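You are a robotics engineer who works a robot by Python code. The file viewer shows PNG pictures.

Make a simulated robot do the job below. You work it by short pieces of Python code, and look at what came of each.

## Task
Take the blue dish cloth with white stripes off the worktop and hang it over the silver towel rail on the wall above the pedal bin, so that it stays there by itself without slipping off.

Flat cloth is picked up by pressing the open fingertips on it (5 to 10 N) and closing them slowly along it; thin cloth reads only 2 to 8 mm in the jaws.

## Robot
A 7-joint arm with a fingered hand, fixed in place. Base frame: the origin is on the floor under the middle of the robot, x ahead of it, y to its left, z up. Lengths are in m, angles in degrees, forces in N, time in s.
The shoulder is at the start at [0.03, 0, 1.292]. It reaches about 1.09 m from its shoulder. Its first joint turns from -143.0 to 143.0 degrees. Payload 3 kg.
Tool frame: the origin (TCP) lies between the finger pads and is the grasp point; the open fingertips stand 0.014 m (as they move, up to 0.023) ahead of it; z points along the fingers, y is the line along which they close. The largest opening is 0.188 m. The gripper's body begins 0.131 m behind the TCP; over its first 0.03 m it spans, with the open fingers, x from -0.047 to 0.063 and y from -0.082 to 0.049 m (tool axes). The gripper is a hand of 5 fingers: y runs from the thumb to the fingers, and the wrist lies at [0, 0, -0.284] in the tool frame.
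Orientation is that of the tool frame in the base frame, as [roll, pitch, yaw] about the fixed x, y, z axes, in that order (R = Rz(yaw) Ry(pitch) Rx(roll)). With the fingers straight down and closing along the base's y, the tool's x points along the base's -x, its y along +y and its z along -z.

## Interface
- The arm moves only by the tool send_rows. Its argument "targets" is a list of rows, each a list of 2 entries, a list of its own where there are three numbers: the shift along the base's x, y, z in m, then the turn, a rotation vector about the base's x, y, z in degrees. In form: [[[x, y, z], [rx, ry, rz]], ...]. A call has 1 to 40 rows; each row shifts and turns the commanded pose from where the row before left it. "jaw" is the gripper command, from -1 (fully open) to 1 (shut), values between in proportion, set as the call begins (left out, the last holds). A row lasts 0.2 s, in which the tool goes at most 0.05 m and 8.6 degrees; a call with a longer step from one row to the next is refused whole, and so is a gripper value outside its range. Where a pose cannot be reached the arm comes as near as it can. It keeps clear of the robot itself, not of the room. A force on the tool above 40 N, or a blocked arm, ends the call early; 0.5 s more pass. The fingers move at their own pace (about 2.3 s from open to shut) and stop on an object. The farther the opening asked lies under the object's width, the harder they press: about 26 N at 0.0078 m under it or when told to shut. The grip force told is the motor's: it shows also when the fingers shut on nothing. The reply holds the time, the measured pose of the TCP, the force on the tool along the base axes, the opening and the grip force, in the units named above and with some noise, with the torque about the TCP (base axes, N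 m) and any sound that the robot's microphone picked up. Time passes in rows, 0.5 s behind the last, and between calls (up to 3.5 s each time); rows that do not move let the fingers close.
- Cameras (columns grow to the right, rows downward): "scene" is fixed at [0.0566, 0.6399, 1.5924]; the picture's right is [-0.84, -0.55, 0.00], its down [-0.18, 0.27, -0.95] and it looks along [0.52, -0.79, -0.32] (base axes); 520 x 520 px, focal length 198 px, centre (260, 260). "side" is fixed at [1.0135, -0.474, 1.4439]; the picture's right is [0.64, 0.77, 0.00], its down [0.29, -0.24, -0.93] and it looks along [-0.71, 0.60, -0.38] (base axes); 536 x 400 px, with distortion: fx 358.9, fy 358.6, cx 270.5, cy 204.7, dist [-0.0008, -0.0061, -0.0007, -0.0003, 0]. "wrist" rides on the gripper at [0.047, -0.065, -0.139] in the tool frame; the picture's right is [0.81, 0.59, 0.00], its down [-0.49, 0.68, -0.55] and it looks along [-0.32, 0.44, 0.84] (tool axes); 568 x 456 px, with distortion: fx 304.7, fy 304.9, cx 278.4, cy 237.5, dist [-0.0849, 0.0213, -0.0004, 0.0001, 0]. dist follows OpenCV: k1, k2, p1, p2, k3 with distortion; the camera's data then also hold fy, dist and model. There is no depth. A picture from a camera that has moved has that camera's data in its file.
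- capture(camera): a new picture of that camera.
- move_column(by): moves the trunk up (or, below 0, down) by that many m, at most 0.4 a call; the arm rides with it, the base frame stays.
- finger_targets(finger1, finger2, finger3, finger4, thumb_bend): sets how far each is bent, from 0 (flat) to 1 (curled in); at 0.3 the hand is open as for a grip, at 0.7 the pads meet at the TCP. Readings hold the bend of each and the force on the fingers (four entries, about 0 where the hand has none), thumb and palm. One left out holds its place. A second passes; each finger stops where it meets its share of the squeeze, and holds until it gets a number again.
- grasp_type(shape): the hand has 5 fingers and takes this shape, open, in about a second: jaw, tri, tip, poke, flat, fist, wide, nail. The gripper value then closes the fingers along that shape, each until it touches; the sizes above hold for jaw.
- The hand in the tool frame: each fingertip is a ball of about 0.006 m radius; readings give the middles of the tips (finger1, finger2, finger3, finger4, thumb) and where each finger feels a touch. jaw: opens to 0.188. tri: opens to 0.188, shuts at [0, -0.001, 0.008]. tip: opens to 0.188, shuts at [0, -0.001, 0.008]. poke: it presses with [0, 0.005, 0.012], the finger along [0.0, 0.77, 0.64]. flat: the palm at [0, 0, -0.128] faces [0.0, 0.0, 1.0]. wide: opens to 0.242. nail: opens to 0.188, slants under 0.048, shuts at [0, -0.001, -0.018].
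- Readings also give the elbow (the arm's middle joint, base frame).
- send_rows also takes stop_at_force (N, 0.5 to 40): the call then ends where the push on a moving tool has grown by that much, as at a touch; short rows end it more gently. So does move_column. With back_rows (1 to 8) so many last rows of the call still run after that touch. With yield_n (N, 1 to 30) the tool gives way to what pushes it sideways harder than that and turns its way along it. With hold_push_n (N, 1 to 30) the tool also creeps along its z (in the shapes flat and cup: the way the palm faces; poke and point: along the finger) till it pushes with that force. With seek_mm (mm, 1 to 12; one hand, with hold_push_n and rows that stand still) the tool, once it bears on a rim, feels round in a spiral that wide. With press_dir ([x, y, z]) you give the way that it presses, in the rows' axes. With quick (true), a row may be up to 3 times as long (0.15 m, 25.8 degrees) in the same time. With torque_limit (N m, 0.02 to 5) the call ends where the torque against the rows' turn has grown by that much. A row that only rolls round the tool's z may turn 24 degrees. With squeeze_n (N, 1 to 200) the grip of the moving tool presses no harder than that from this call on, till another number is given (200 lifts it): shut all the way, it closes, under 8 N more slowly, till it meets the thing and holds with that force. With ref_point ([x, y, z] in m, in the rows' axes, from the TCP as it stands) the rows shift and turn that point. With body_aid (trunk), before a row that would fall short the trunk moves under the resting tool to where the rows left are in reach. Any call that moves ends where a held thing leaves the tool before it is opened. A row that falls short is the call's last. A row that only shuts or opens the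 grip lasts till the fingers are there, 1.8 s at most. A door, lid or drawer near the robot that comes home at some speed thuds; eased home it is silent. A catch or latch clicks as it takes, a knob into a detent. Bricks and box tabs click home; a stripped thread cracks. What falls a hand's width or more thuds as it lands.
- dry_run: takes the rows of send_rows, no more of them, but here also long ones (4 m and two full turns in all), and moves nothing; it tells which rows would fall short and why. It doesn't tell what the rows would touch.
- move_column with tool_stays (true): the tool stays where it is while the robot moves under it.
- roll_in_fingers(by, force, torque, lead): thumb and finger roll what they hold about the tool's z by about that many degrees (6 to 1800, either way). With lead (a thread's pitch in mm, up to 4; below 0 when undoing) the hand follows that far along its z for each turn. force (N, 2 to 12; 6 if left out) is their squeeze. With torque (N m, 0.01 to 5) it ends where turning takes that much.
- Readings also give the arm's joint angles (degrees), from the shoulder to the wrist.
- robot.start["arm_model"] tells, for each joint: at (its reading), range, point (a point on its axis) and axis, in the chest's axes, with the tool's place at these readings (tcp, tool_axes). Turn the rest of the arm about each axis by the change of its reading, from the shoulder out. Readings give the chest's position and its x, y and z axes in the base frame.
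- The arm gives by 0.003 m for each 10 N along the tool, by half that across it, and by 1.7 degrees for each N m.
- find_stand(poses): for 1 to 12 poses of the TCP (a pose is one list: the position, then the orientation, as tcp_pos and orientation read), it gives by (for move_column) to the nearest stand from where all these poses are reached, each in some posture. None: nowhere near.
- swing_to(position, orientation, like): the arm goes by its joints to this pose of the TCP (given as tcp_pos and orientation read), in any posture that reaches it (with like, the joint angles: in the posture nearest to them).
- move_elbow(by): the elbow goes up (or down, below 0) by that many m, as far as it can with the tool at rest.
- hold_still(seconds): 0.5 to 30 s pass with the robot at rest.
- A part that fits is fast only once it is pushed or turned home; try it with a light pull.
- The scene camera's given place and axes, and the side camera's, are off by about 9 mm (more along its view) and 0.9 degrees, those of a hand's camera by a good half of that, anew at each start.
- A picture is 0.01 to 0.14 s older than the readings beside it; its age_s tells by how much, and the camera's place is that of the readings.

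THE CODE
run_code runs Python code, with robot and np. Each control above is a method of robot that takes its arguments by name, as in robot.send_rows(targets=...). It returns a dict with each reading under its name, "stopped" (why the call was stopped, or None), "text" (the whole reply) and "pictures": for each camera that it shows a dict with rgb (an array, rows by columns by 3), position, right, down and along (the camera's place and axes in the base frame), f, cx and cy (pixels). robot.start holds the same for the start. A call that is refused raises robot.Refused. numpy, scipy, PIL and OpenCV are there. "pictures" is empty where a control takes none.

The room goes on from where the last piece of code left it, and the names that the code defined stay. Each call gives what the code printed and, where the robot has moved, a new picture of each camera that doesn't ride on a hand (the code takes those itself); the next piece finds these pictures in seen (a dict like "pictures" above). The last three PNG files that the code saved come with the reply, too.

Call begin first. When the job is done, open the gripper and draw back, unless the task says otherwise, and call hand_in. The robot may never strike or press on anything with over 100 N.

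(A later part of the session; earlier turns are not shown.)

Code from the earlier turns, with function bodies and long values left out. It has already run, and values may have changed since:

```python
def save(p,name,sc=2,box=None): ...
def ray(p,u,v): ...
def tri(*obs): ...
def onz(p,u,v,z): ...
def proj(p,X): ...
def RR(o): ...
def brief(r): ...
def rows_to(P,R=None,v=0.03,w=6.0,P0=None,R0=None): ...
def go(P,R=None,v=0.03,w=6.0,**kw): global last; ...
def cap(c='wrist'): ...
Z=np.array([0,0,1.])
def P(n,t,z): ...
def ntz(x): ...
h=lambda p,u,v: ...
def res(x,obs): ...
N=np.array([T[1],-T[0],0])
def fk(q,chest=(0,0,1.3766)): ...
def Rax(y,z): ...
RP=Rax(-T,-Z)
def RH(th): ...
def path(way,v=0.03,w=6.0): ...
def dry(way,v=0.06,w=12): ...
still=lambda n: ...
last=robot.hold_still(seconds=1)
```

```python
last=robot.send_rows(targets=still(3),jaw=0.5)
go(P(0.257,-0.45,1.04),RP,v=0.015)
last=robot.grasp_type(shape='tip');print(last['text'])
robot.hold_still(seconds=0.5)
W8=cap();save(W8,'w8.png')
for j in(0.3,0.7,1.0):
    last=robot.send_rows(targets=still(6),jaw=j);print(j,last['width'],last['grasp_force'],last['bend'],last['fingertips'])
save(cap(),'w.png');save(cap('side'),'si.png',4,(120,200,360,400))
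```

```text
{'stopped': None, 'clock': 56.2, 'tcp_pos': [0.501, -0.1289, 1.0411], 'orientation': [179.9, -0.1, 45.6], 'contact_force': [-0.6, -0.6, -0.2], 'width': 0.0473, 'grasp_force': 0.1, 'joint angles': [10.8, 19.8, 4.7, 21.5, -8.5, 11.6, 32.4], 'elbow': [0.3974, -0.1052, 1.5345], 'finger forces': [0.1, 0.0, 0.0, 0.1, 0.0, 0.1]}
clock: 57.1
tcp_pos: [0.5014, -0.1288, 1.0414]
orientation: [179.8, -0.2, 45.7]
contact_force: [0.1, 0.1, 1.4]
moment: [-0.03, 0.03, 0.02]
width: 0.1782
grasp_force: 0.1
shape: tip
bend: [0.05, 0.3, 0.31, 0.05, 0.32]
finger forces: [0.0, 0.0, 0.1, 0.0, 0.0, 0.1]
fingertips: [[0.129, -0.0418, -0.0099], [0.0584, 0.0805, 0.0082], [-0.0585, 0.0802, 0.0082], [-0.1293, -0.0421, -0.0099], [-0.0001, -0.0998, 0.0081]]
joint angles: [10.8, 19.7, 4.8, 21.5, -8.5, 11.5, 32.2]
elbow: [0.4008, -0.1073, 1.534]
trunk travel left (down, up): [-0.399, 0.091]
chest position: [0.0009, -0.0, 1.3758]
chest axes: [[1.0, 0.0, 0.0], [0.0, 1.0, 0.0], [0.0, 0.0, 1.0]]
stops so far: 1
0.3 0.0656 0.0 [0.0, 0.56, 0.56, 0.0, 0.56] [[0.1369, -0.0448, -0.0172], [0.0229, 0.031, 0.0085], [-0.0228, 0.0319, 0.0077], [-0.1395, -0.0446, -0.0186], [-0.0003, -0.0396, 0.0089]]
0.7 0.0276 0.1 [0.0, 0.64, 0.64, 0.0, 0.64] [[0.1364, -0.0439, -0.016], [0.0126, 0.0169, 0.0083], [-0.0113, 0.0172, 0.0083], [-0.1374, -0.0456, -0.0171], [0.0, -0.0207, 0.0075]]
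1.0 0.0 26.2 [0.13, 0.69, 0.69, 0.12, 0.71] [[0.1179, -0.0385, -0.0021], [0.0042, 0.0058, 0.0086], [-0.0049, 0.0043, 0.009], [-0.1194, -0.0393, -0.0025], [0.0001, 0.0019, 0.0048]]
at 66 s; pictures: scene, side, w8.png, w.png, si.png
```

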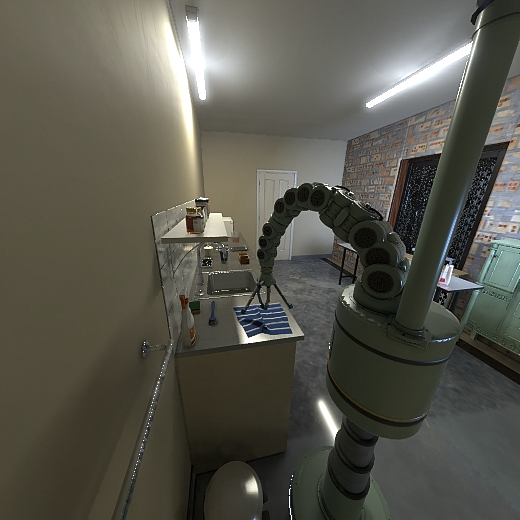

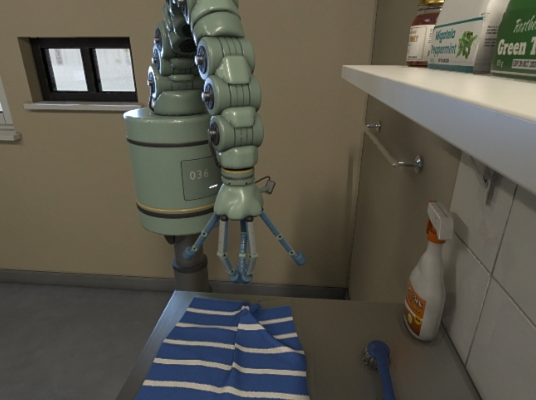

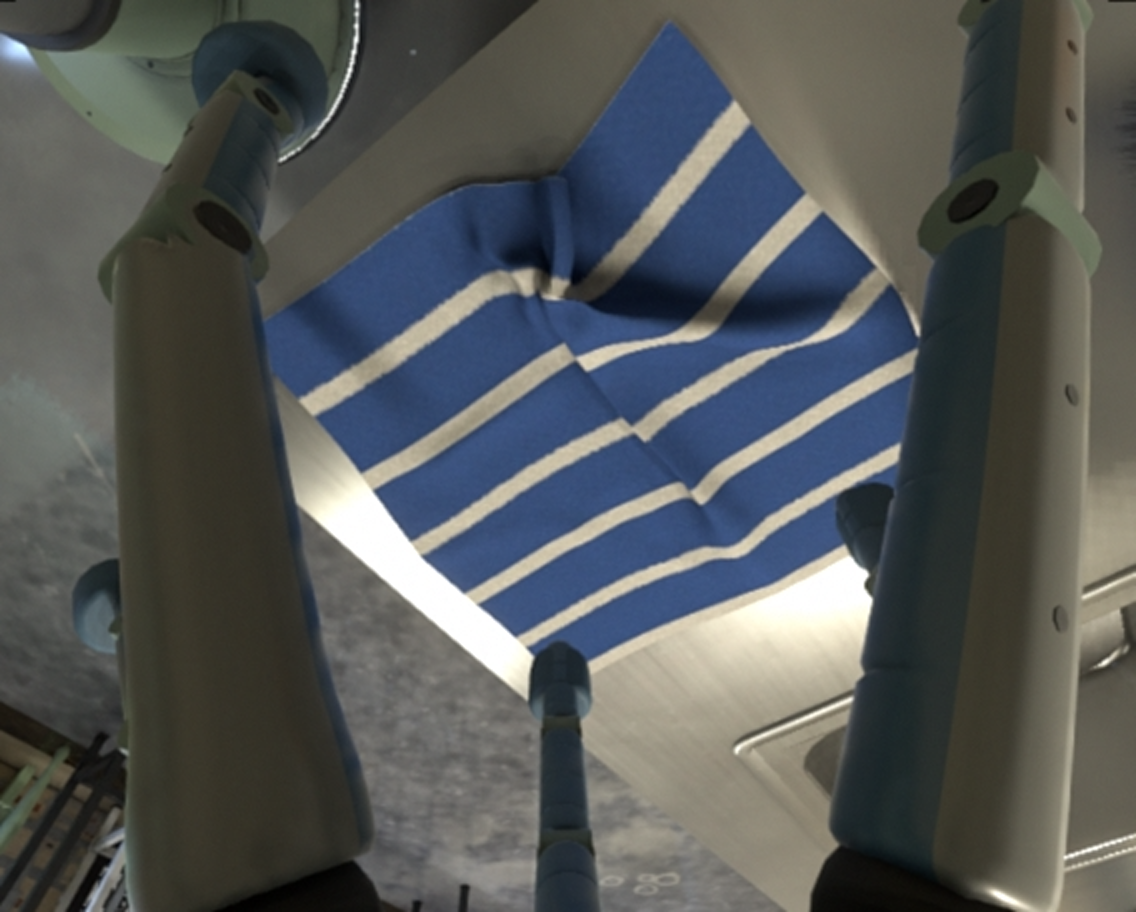

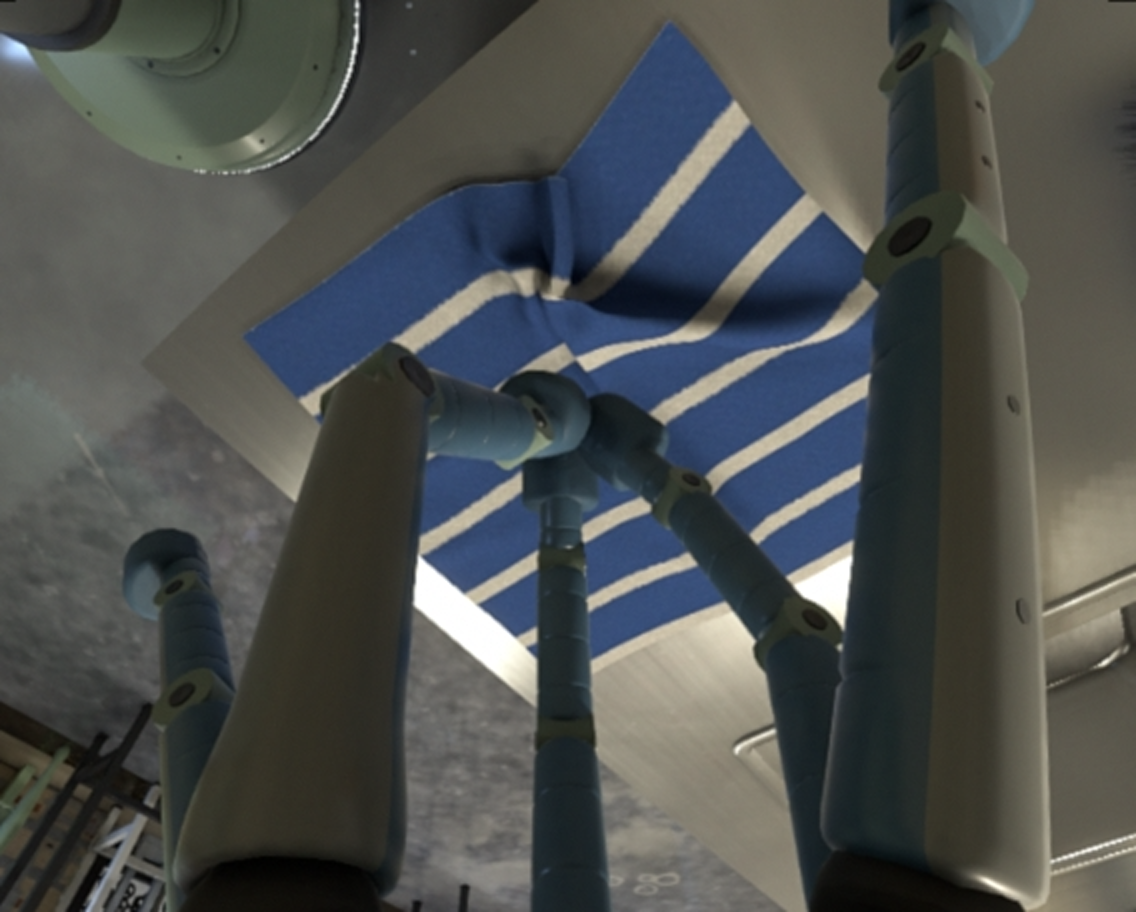

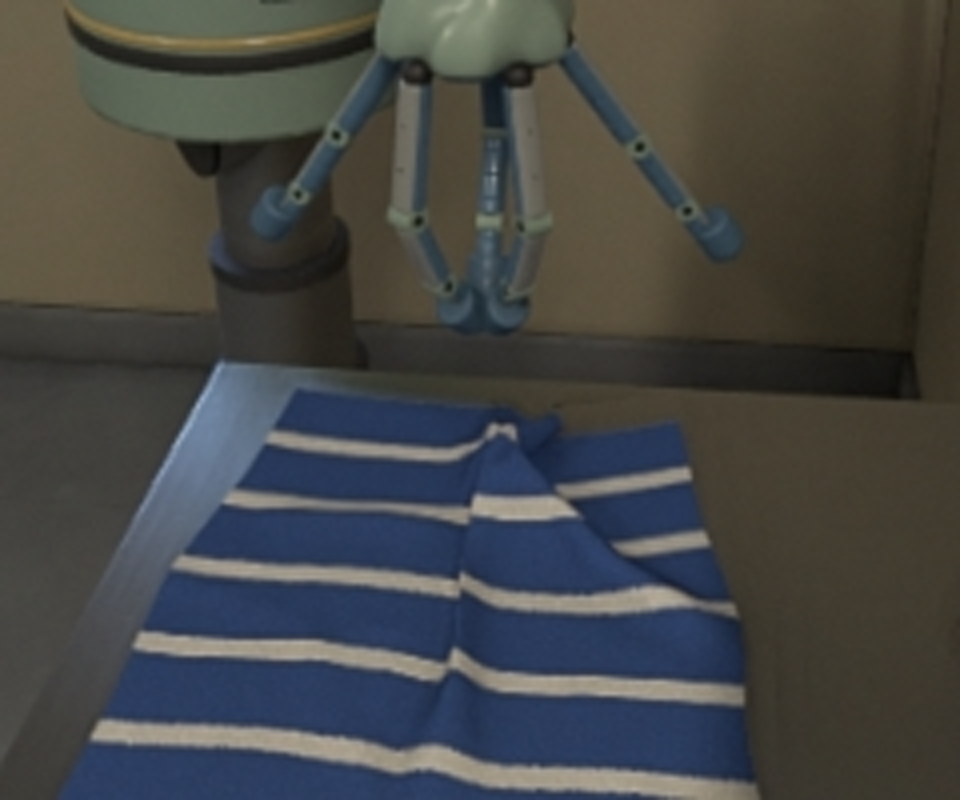

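```python
last=robot.send_rows(targets=still(6),jaw=0.0)
dry([(P(0.26,-0.45,1.03),RH(0)),(P(0.26,-0.45,0.92),RH(0))])
go(P(0.26,-0.45,1.03),RH(0),w=8)
robot.hold_still(seconds=0.5)
W9=cap();save(W9,'w9.png')
```

```text
10 every row is in reach
fingertips at the last pose, as now bent (base frame): [[0.374, -0.062, 0.938], [0.512, -0.072, 0.911], [0.556, -0.115, 0.911], [0.573, -0.253, 0.937], [0.468, -0.163, 0.911]]
{'stopped': None, 'clock': 70.6, 'tcp_pos': [0.5045, -0.1254, 1.0283], 'orientation': [179.9, -0.2, 136.1], 'contact_force': [-0.3, -0.3, 0.7], 'width': 0.0929, 'grasp_force': 0.1, 'joint angles': [1.0, 20.3, 14.0, 20.4, -22.2, 12.3, -54.0], 'elbow': [0.397, -0.1121, 1.5201], 'finger forces': [0.0, 0.1, 0.0, 0.0, 0.0, 0.0]}
at 71 s; pictures: scene, side, w9.png
```

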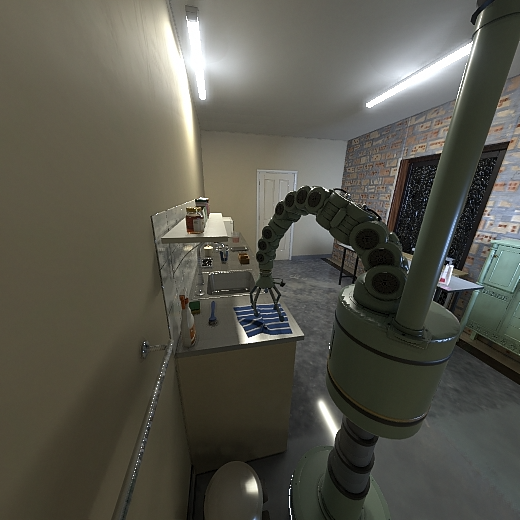

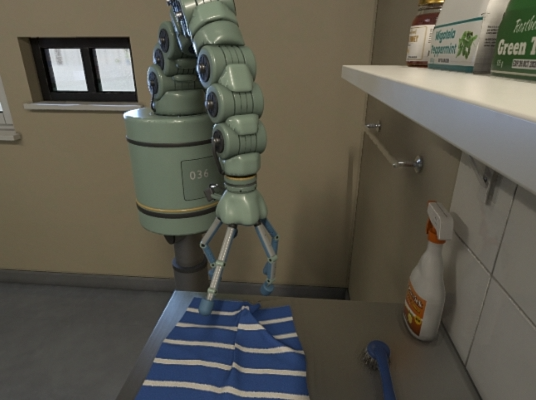

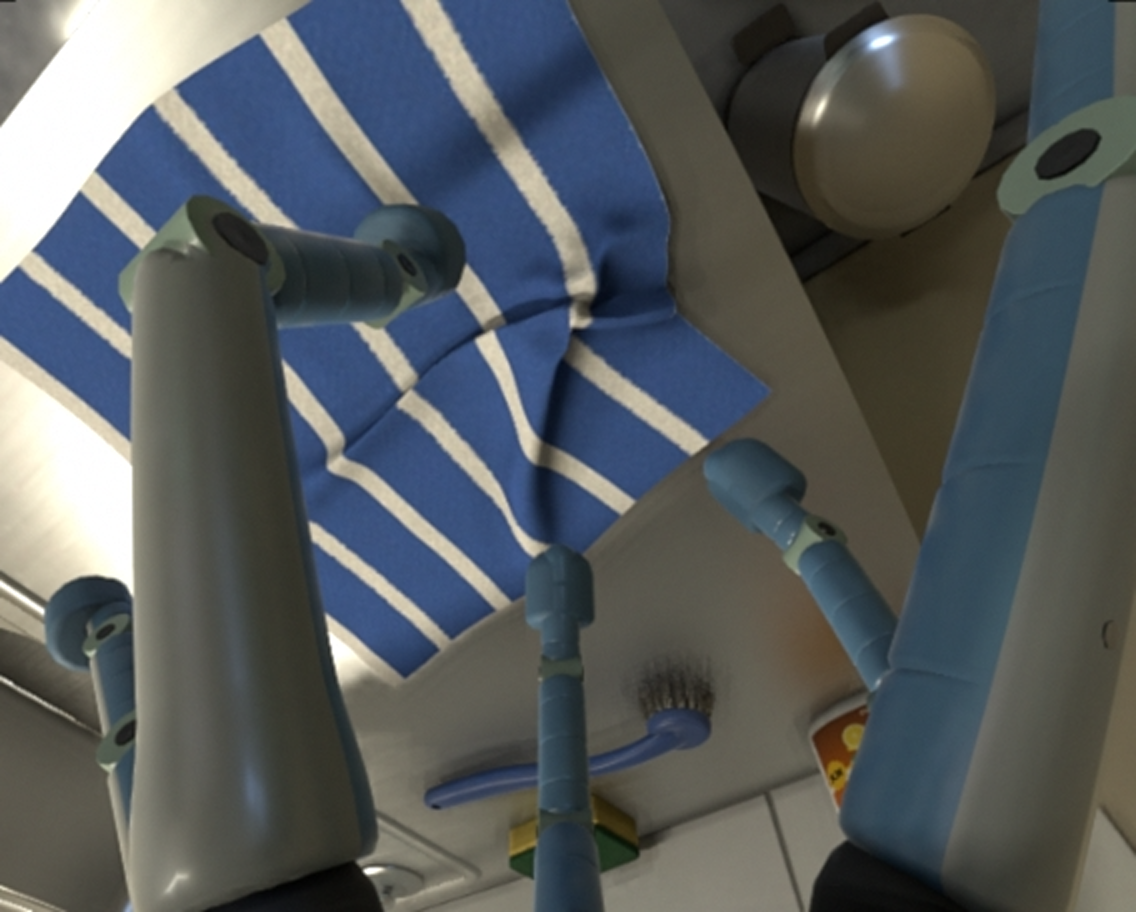

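```python
for nm,a_,b_ in[('corner',(671,20),(771,390)),('apex',(556,289),(581,318)),('edge ridge',(560,178),(675,313)),('s2 ridge',(580,360),(486,338)),('s3',(640,432),(405,402)),('s4',(697,494),(335,462)),('s1 end',(742,110),(700,447))]:
    x=tri(h(W8,*a_),h(W9,*b_));print(nm,ntz(x[0]),x[1])
save(W8,'a.png',6,(220,70,380,230));save(W9,'b.png',6,(220,80,380,240))
```

```text
corner [ 0.3529 -0.3919  0.906 ] [0.0006, 0.0006]
apex [ 0.2634 -0.4407  0.9354] [0.0002, 0.0002]
edge ridge [ 0.2882 -0.4101  0.9221] [0.0001, 0.0001]
s2 ridge [ 0.2508 -0.4782  0.9211] [0.0016, 0.0016]
s3 [ 0.2525 -0.5268  0.9197] [0.0019, 0.0019]
s4 [ 0.2563 -0.5785  0.9163] [0.002, 0.002]
s1 end [ 0.3603 -0.4341  0.906 ] [0.001, 0.001]
at 71 s; pictures: a.png, b.png
```

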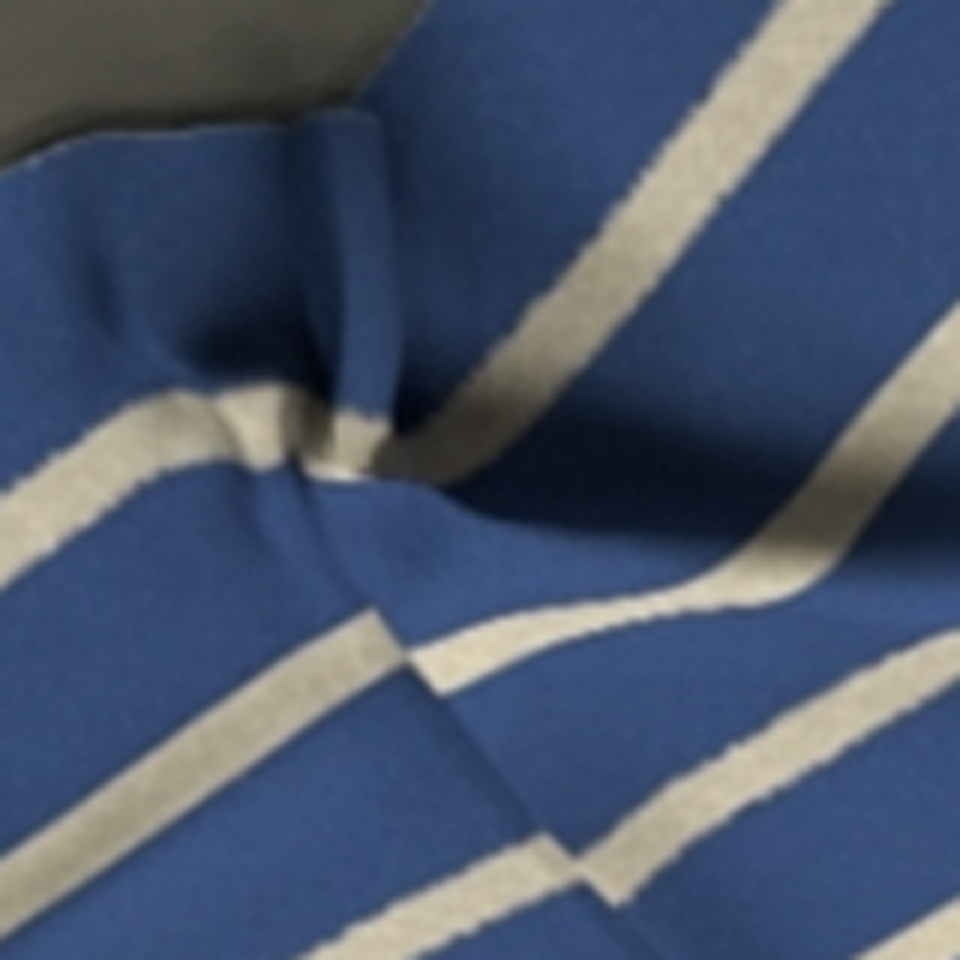

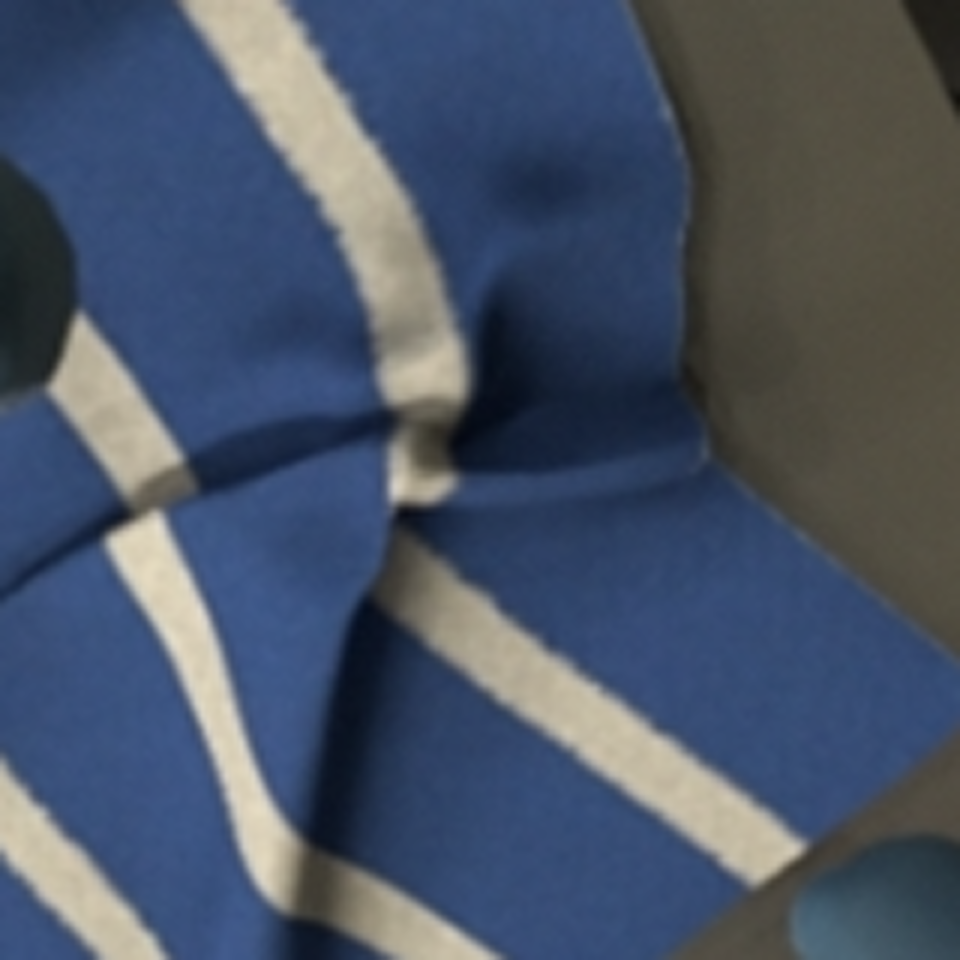

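```python
RQ=Rax(-N,-Z)
dry([(P(0.26,-0.45,1.03),RP),(P(0.26,-0.45,1.03),RQ),(P(0.26,-0.445,0.92),RQ),(P(0.26,-0.5,1.25),RQ)])
go(P(0.26,-0.45,1.03),RP,w=8,jaw=0.12)
go(P(0.26,-0.45,1.02),RQ,w=8)
go(P(0.261,-0.445,0.955),RQ,v=0.015)
robot.hold_still(seconds=0.5)
W10=cap();save(W10,'w.png');print(last['fingertips'])
```

```text
24 every row is in reach
fingertips at the last pose, as now bent (base frame): [[0.67, -0.225, 1.268], [0.532, -0.214, 1.241], [0.487, -0.171, 1.242], [0.471, -0.033, 1.268], [0.576, -0.123, 1.242]]
{'stopped': None, 'clock': 73.9, 'tcp_pos': [0.503, -0.1243, 1.0282], 'orientation': [-179.7, 0.3, 45.8], 'contact_force': [0.0, -0.7, 0.1], 'width': 0.0817, 'grasp_force': 0.1, 'joint angles': [10.3, 20.5, 4.6, 21.0, -7.9, 11.7, 32.3], 'elbow': [0.4036, -0.1033, 1.5241], 'finger forces': [0.0, 0.0, 0.0, 0.0, 0.1, 0.0]}
{'stopped': None, 'clock': 76.7, 'tcp_pos': [0.5035, -0.1273, 1.0209], 'orientation': [179.7, -0.1, -43.8], 'contact_force': [0.6, -0.4, -0.3], 'width': 0.0817, 'grasp_force': 0.0, 'joint angles': [20.6, 20.8, -5.9, 20.8, 9.1, 11.4, 116.2], 'elbow': [0.4088, -0.0957, 1.5171], 'finger forces': [0.0, 0.0, 0.1, 0.1, 0.0, 0.0]}
{'stopped': None, 'clock': 78.2, 'tcp_pos': [0.5019, -0.1208, 0.9547], 'orientation': [-179.9, -0.1, -44.2], 'contact_force': [-1.2, -0.4, -0.1], 'width': 0.0818, 'grasp_force': 0.0, 'joint angles': [21.4, 24.1, -6.7, 19.9, 8.6, 9.3, 117.8], 'elbow': [0.4186, -0.0951, 1.4599], 'finger forces': [0.0, 0.1, 0.0, 0.1, 0.0, 0.0]}
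[[0.1379, -0.0448, -0.0176], [0.0274, 0.0388, 0.0084], [-0.0283, 0.0385, 0.0088], [-0.1362, -0.0442, -0.0158], [-0.0001, -0.0467, 0.0075]]
at 79 s; pictures: scene, side, w.png
```

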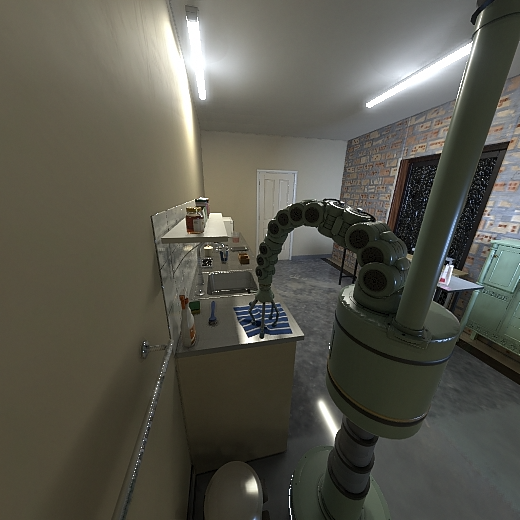

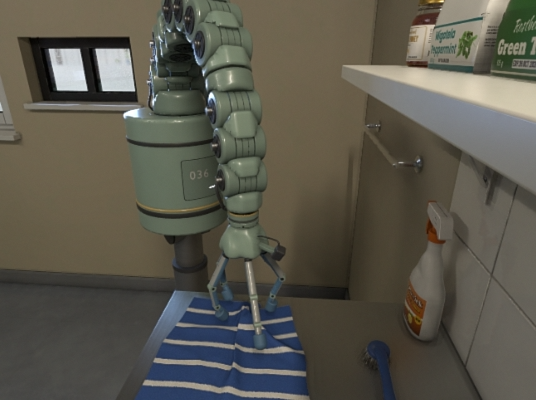

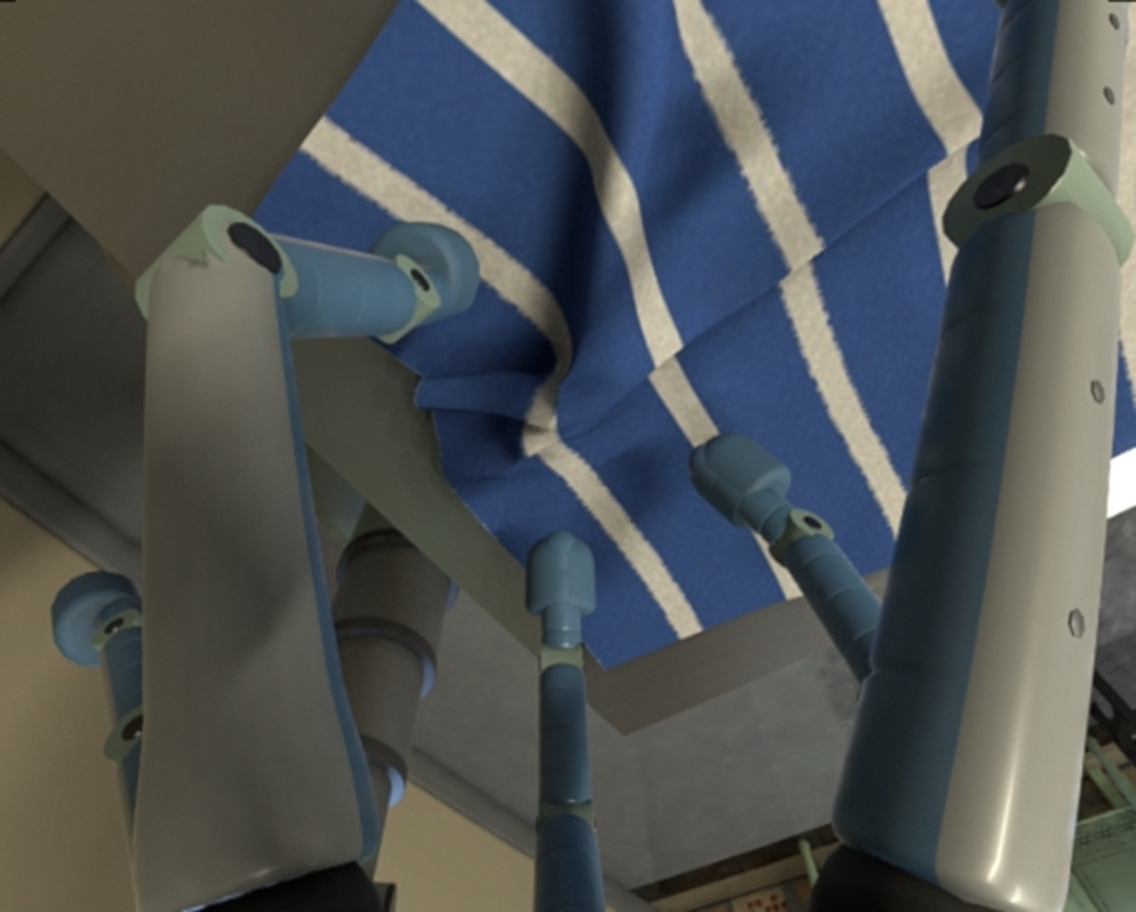

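```python
go(P(0.261,-0.446,0.934),RQ,v=0.007)
last=robot.send_rows(targets=[[[0,0,-0.002],[0,0,0]]]*10,stop_at_force=5);brief(last)
last=robot.send_rows(targets=still(6),hold_push_n=7);brief(last)
save(cap(),'w1.png')
for j in(0.25,0.38,0.5,0.62):
    last=robot.send_rows(targets=still(4),hold_push_n=7,jaw=j)
    print(j,last['stopped'],last['tcp_pos'],last['contact_force'],last['width'],last['grasp_force'],last['fingertips'])
save(cap(),'w2.png');save(cap('side'),'si.png',5,(140,240,340,400))
```

```text
{'stopped': None, 'clock': 79.8, 'tcp_pos': [0.5039, -0.1228, 0.9335], 'orientation': [-179.9, -0.1, -44.2], 'contact_force': [0.8, 0.3, -0.2], 'width': 0.0818, 'grasp_force': 0.1, 'joint angles': [22.3, 25.4, -7.0, 19.1, 7.4, 9.0, 119.0], 'elbow': [0.4235, -0.1012, 1.4403], 'finger forces': [0.1, 0.0, 0.0, 0.1, 0.0, 0.0]}
{'stopped': "stopped in row 7: the force on the tool changed by as much as was asked; the commanded pose now lies on the row's line, as far along as the tool got", 'clock': 81.8, 'tcp_pos': [0.5035, -0.1229, 0.9241], 'orientation': [-179.8, 0.3, -44.0], 'contact_force': [0.1, -0.4, 1.4], 'width': 0.0823, 'grasp_force': 0.2, 'joint angles': [22.6, 25.9, -6.9, 18.7, 7.0, 9.2, 118.9], 'elbow': [0.4228, -0.1041, 1.43], 'finger forces': [0.0, 0.0, 0.1, 0.0, 0.1, 0.0]}
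{'stopped': None, 'clock': 83.3, 'tcp_pos': [0.5033, -0.1233, 0.9238], 'orientation': [179.9, 0.1, -44.3], 'contact_force': [-0.5, 0.5, 6.9], 'width': 0.0827, 'grasp_force': 0.1, 'joint angles': [22.7, 26.0, -7.1, 18.6, 6.4, 9.2, 119.9], 'elbow': [0.4255, -0.1055, 1.428], 'finger forces': [0.1, 0.0, 0.0, 0.1, 0.1, 0.1]}
0.25 stopped in row 4: the held thing left the tool; the commanded pose is now the measured one [0.5051, -0.1224, 0.9253] [0.7, 0.8, 7.3] 0.0711 0.0 [[0.1379, -0.0448, -0.0176], [0.0239, 0.0326, 0.007], [-0.0243, 0.0336, 0.0076], [-0.1362, -0.0442, -0.0158], [-0.0002, -0.0412, 0.0067]]
0.38 stopped in row 4: the held thing left the tool; the commanded pose is now the measured one [0.505, -0.1226, 0.9254] [0.3, 0.2, 7.1] 0.056 0.0 [[0.138, -0.0448, -0.0195], [0.0191, 0.027, 0.0065], [-0.0202, 0.0269, 0.0074], [-0.1333, -0.043, -0.0141], [0.0, -0.0342, 0.0079]]
0.5 stopped in row 4: the held thing left the tool; the commanded pose is now the measured one [0.5049, -0.1226, 0.9252] [0.6, -0.4, 6.4] 0.0462 0.0 [[0.1384, -0.0455, -0.0187], [0.016, 0.0222, 0.0079], [-0.0158, 0.0229, 0.0076], [-0.1299, -0.0418, -0.0108], [0.0, -0.0289, 0.0069]]
0.62 None [0.503, -0.1233, 0.9227] [-0.1, 0.3, 4.0] 0.0212 1.7 [[0.1168, -0.0383, -0.0023], [0.006, 0.0083, 0.0048], [-0.0061, 0.0081, 0.0057], [-0.1161, -0.0382, -0.0013], [-0.0004, -0.0107, 0.0056]]
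at 89 s; pictures: scene, side, w1.png, w2.png, si.png
```

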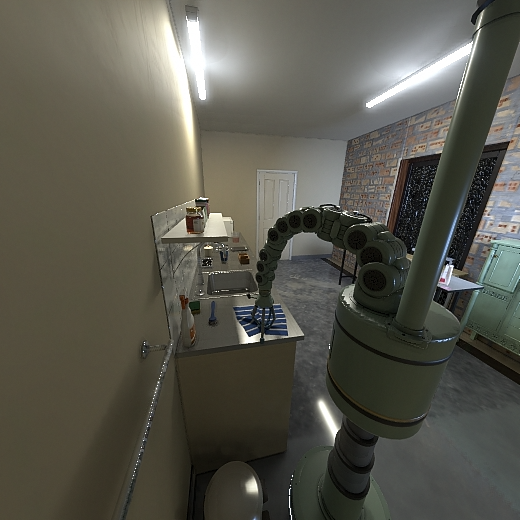

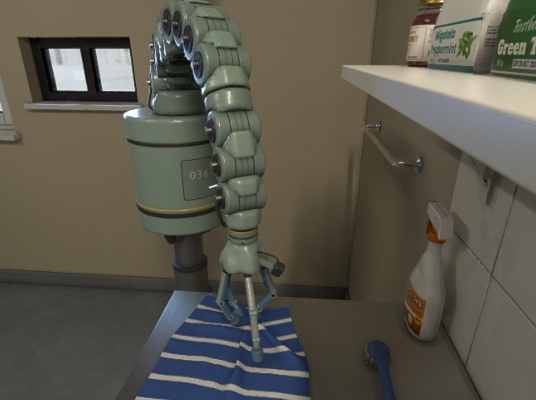

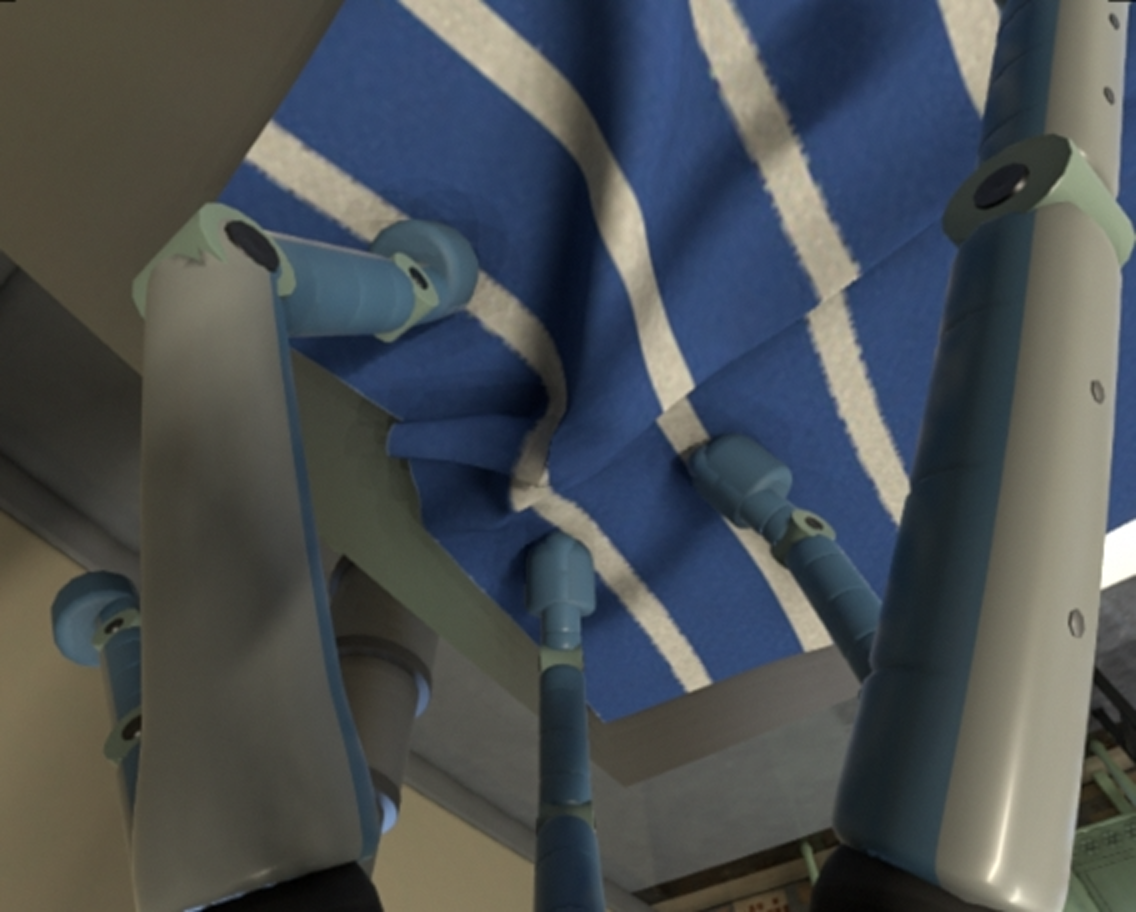

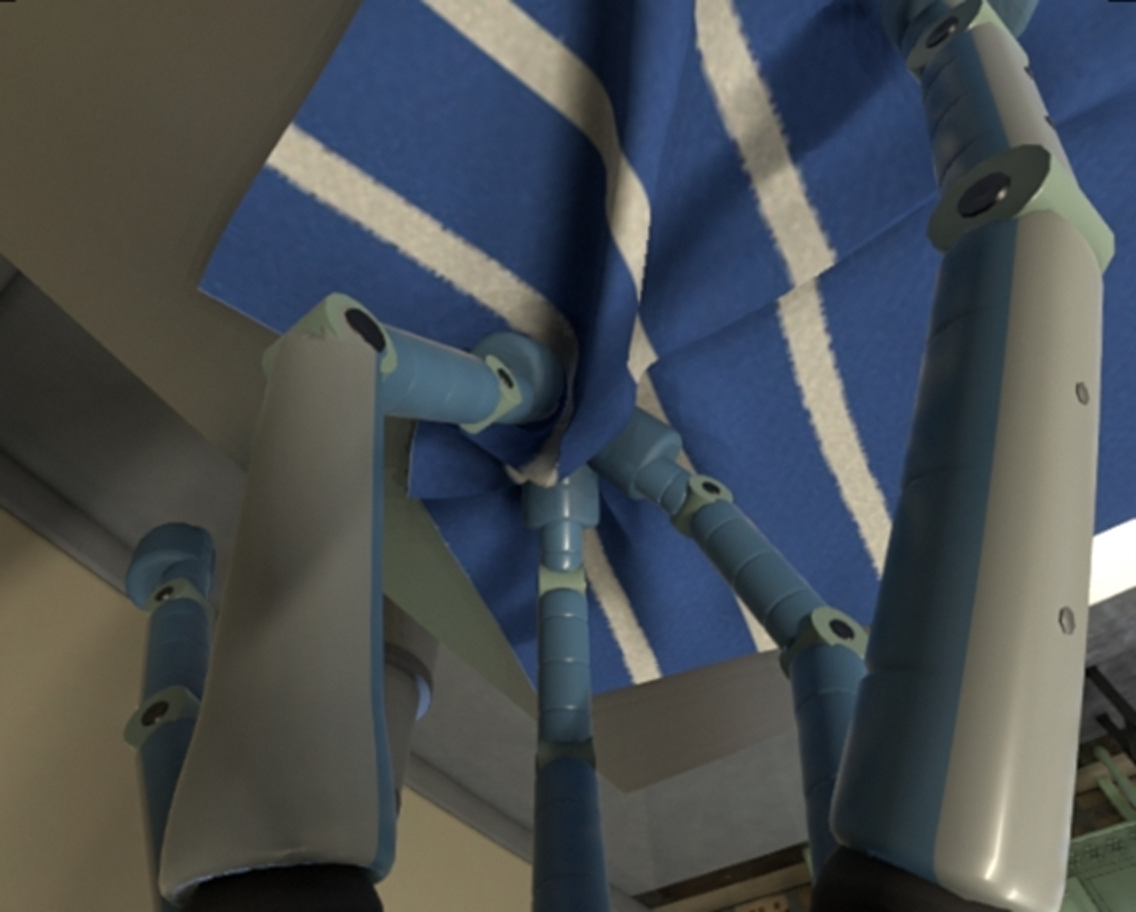

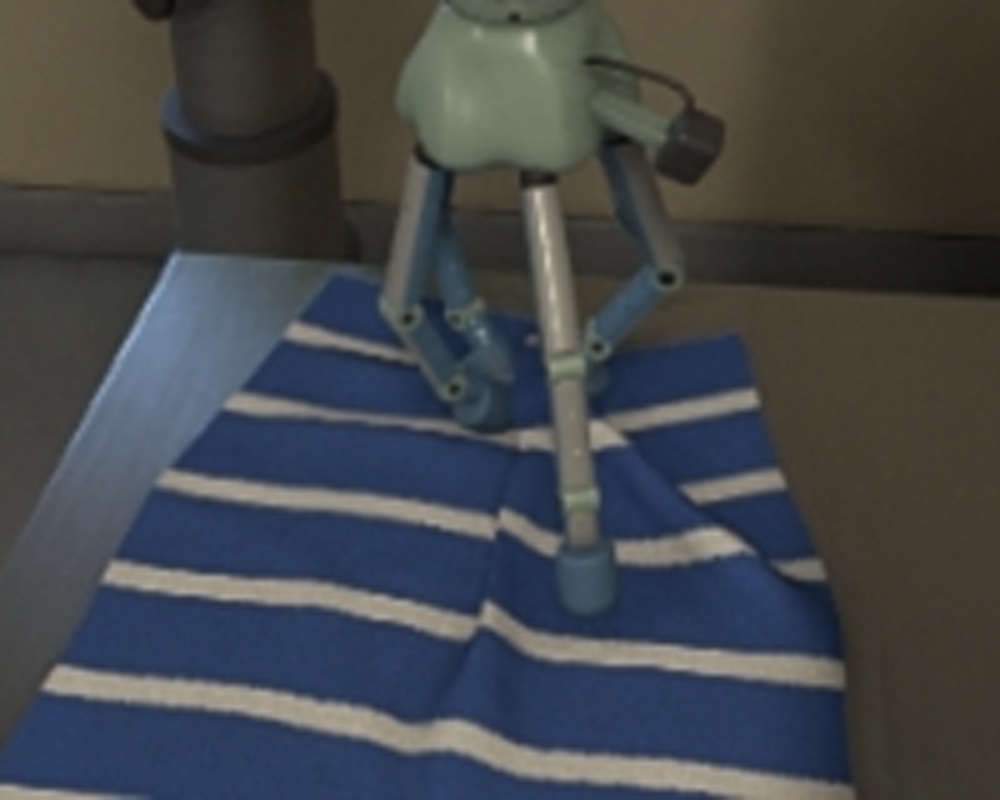

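```python
last=robot.send_rows(targets=still(8),hold_push_n=5,jaw=1.0,squeeze_n=16);brief(last);print(last['fingertips'])
save(cap(),'w1.png')
go(np.array(last['tcp_pos'])+[0,0,0.02],RQ,v=0.004)
if not last['stopped']: go(P(0.26,-0.46,1.02),RQ,v=0.008)
print(last['fingertips'])
save(cap(),'w2.png');save(cap('side'),'si.png',4,(120,200,360,400))
```

```text
{'stopped': None, 'clock': 91.2, 'tcp_pos': [0.5035, -0.1227, 0.9236], 'orientation': [-179.9, 0.3, -44.3], 'contact_force': [-0.4, 0.2, 5.9], 'width': 0.0145, 'grasp_force': 15.8, 'joint angles': [22.6, 26.0, -6.9, 18.6, 6.8, 9.1, 119.0], 'elbow': [0.4246, -0.1048, 1.4287], 'finger forces': [0.1, 0.1, 0.0, 0.1, 0.1, 0.0]}
[[0.1028, -0.0328, 0.0062], [0.0063, 0.008, 0.0063], [-0.0064, 0.0085, 0.0068], [-0.1027, -0.033, 0.0063], [0.0004, -0.004, 0.003]]
{'stopped': None, 'clock': 92.7, 'tcp_pos': [0.5022, -0.1231, 0.941], 'orientation': [-179.8, 0.4, -44.2], 'contact_force': [-0.2, -0.2, -0.8], 'width': 0.0139, 'grasp_force': 16.1, 'joint angles': [21.9, 25.0, -6.5, 19.3, 7.9, 9.4, 117.7], 'elbow': [0.421, -0.1028, 1.4427], 'finger forces': [0.0, 0.0, 0.0, 0.0, 0.0, 0.1]}
{'stopped': None, 'clock': 95.4, 'tcp_pos': [0.513, -0.1331, 1.0194], 'orientation': [179.7, 0.0, -43.7], 'contact_force': [0.1, 0.2, 1.3], 'width': 0.0137, 'grasp_force': 16.6, 'joint angles': [21.3, 21.3, -5.9, 20.0, 8.3, 12.1, 116.3], 'elbow': [0.4122, -0.1006, 1.5158], 'finger forces': [0.0, 0.1, 0.0, 0.0, 0.1, 0.1]}
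[[0.1028, -0.0328, 0.0062], [0.0063, 0.008, 0.0063], [-0.0064, 0.0085, 0.0068], [-0.1027, -0.033, 0.0063], [0.0001, -0.0036, 0.0042]]
at 96 s; pictures: scene, side, w1.png, w2.png, si.png
```

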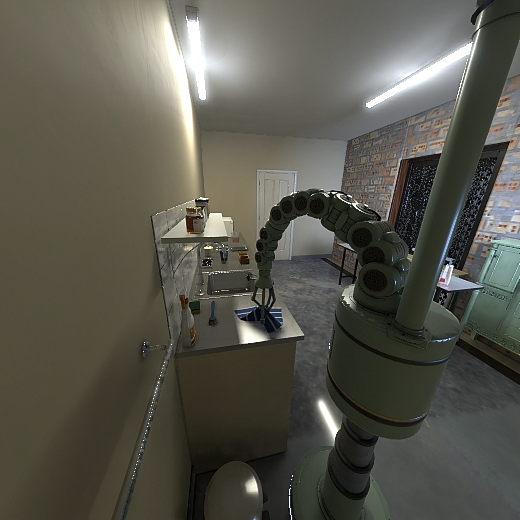

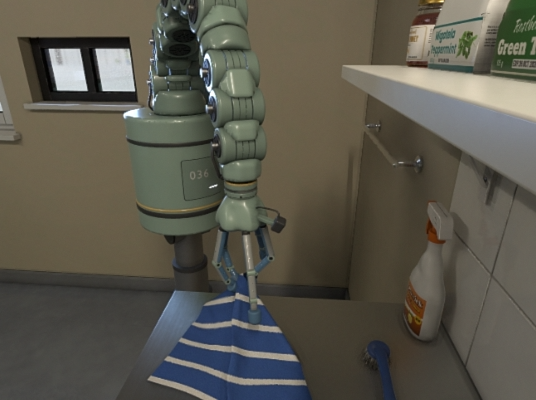

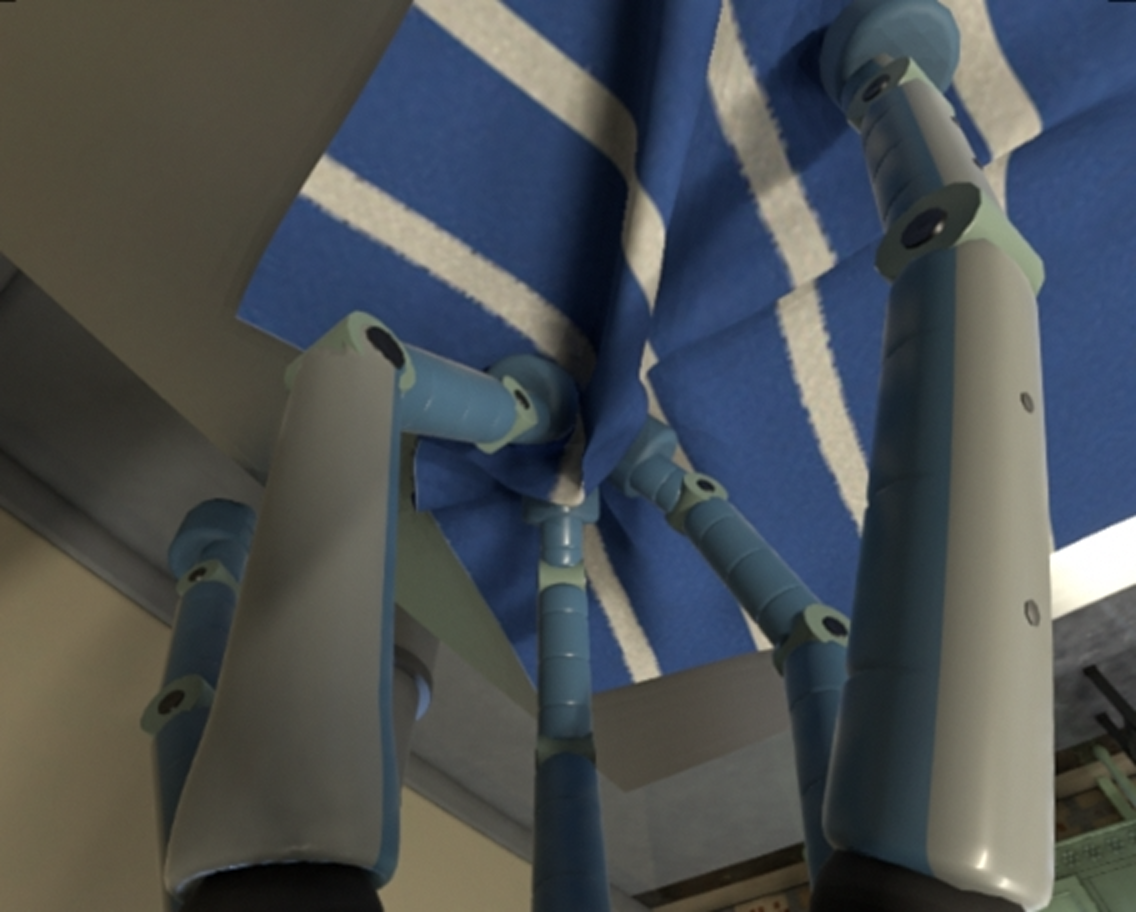

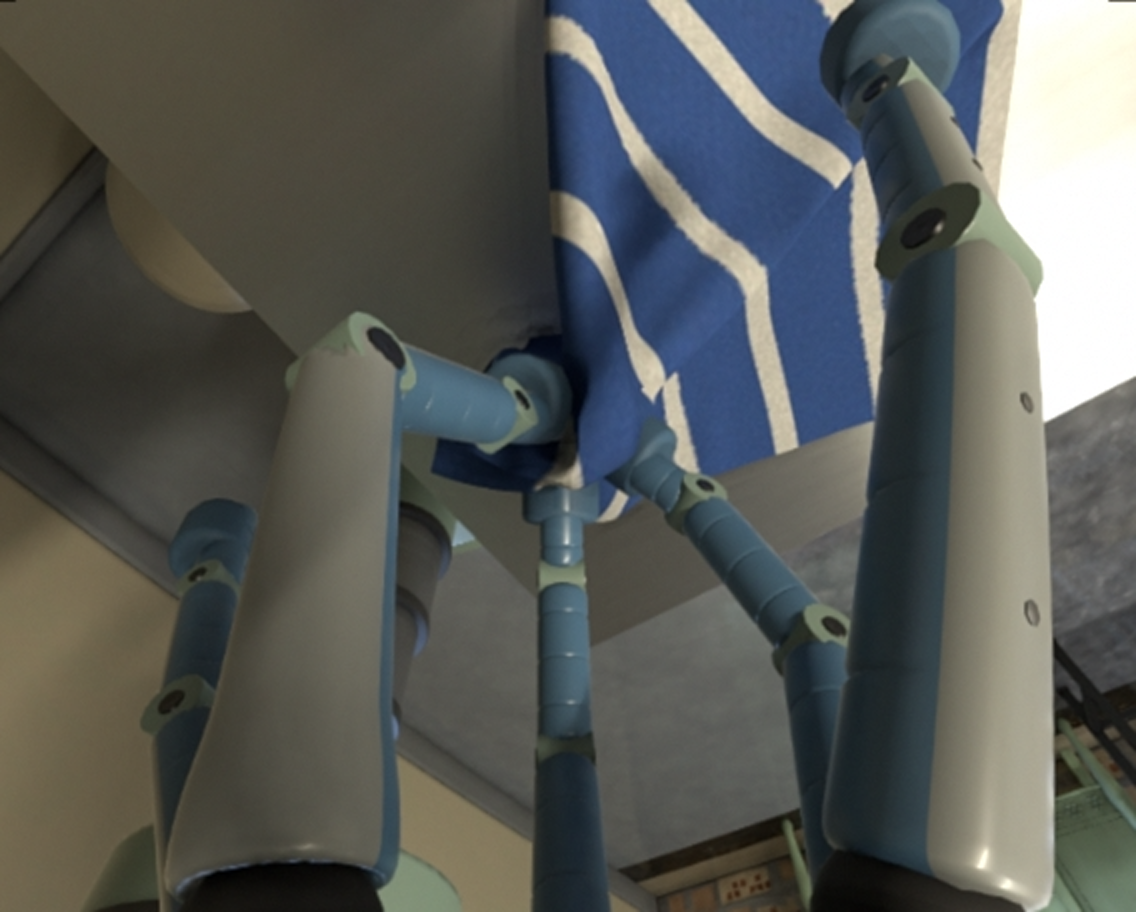

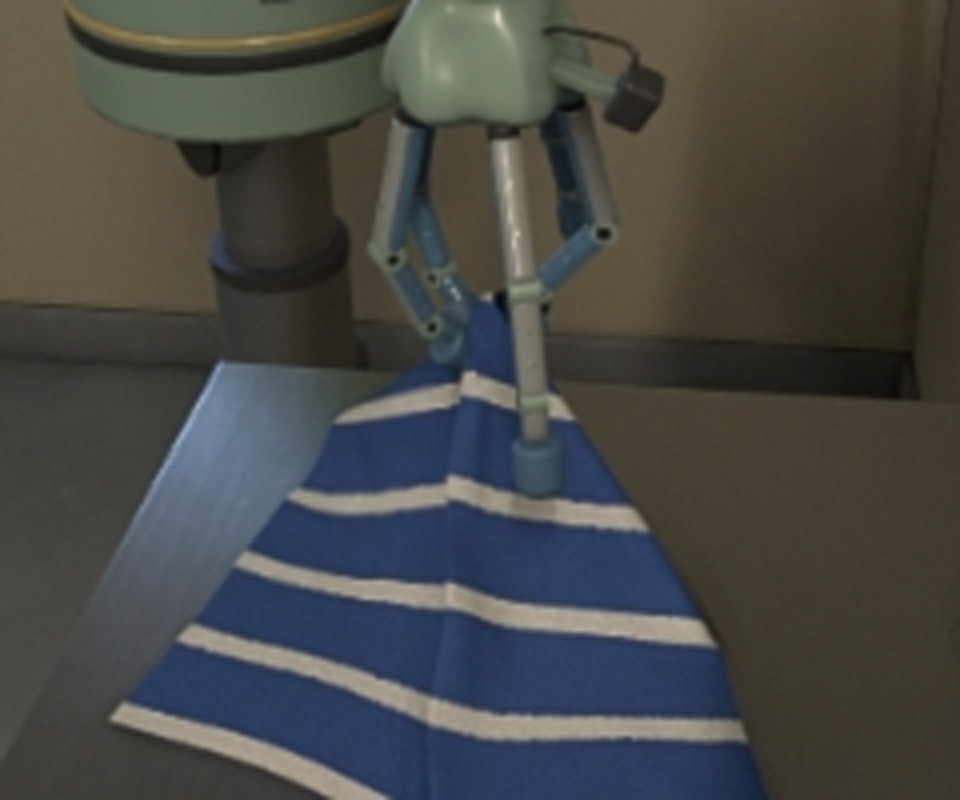

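```python
go(P(0.26,-0.52,1.15),RQ,v=0.01)
if not last['stopped']: go(P(0.26,-0.52,1.27),RQ,v=0.01)
last=robot.hold_still(seconds=1.5);print(last['width'],last['fingertips'])
save(cap(),'w2.png');save(cap('side'),'si.png',3,(100,100,400,400));save(cap('scene'),'sc.png',7,(200,220,330,360))
```

```text
{'stopped': None, 'clock': 99.2, 'tcp_pos': [0.5547, -0.1754, 1.1515], 'orientation': [179.7, -0.2, -44.0], 'contact_force': [0.5, 0.6, 0.6], 'width': 0.0137, 'grasp_force': 16.1, 'joint angles': [24.2, 18.9, -4.9, 15.0, 5.6, 21.0, 115.3], 'elbow': [0.3966, -0.1178, 1.5882], 'finger forces': [0.1, 0.1, 0.0, 0.1, 0.0, 0.0]}
{'stopped': None, 'clock': 102.1, 'tcp_pos': [0.5543, -0.1733, 1.2709], 'orientation': [-179.6, 0.2, -44.1], 'contact_force': [0.2, 0.2, 0.7], 'width': 0.0137, 'grasp_force': 16.4, 'joint angles': [23.9, 16.3, -3.8, 11.9, 5.4, 27.8, 115.3], 'elbow': [0.3689, -0.1143, 1.6549], 'finger forces': [0.1, 0.0, 0.0, 0.0, 0.1, 0.0]}
0.0137 [[0.1028, -0.0328, 0.0062], [0.0063, 0.008, 0.0063], [-0.0064, 0.0085, 0.0068], [-0.1027, -0.033, 0.0063], [0.0001, -0.0036, 0.0042]]
at 104 s; pictures: scene, side, w2.png, si.png, sc.png
```

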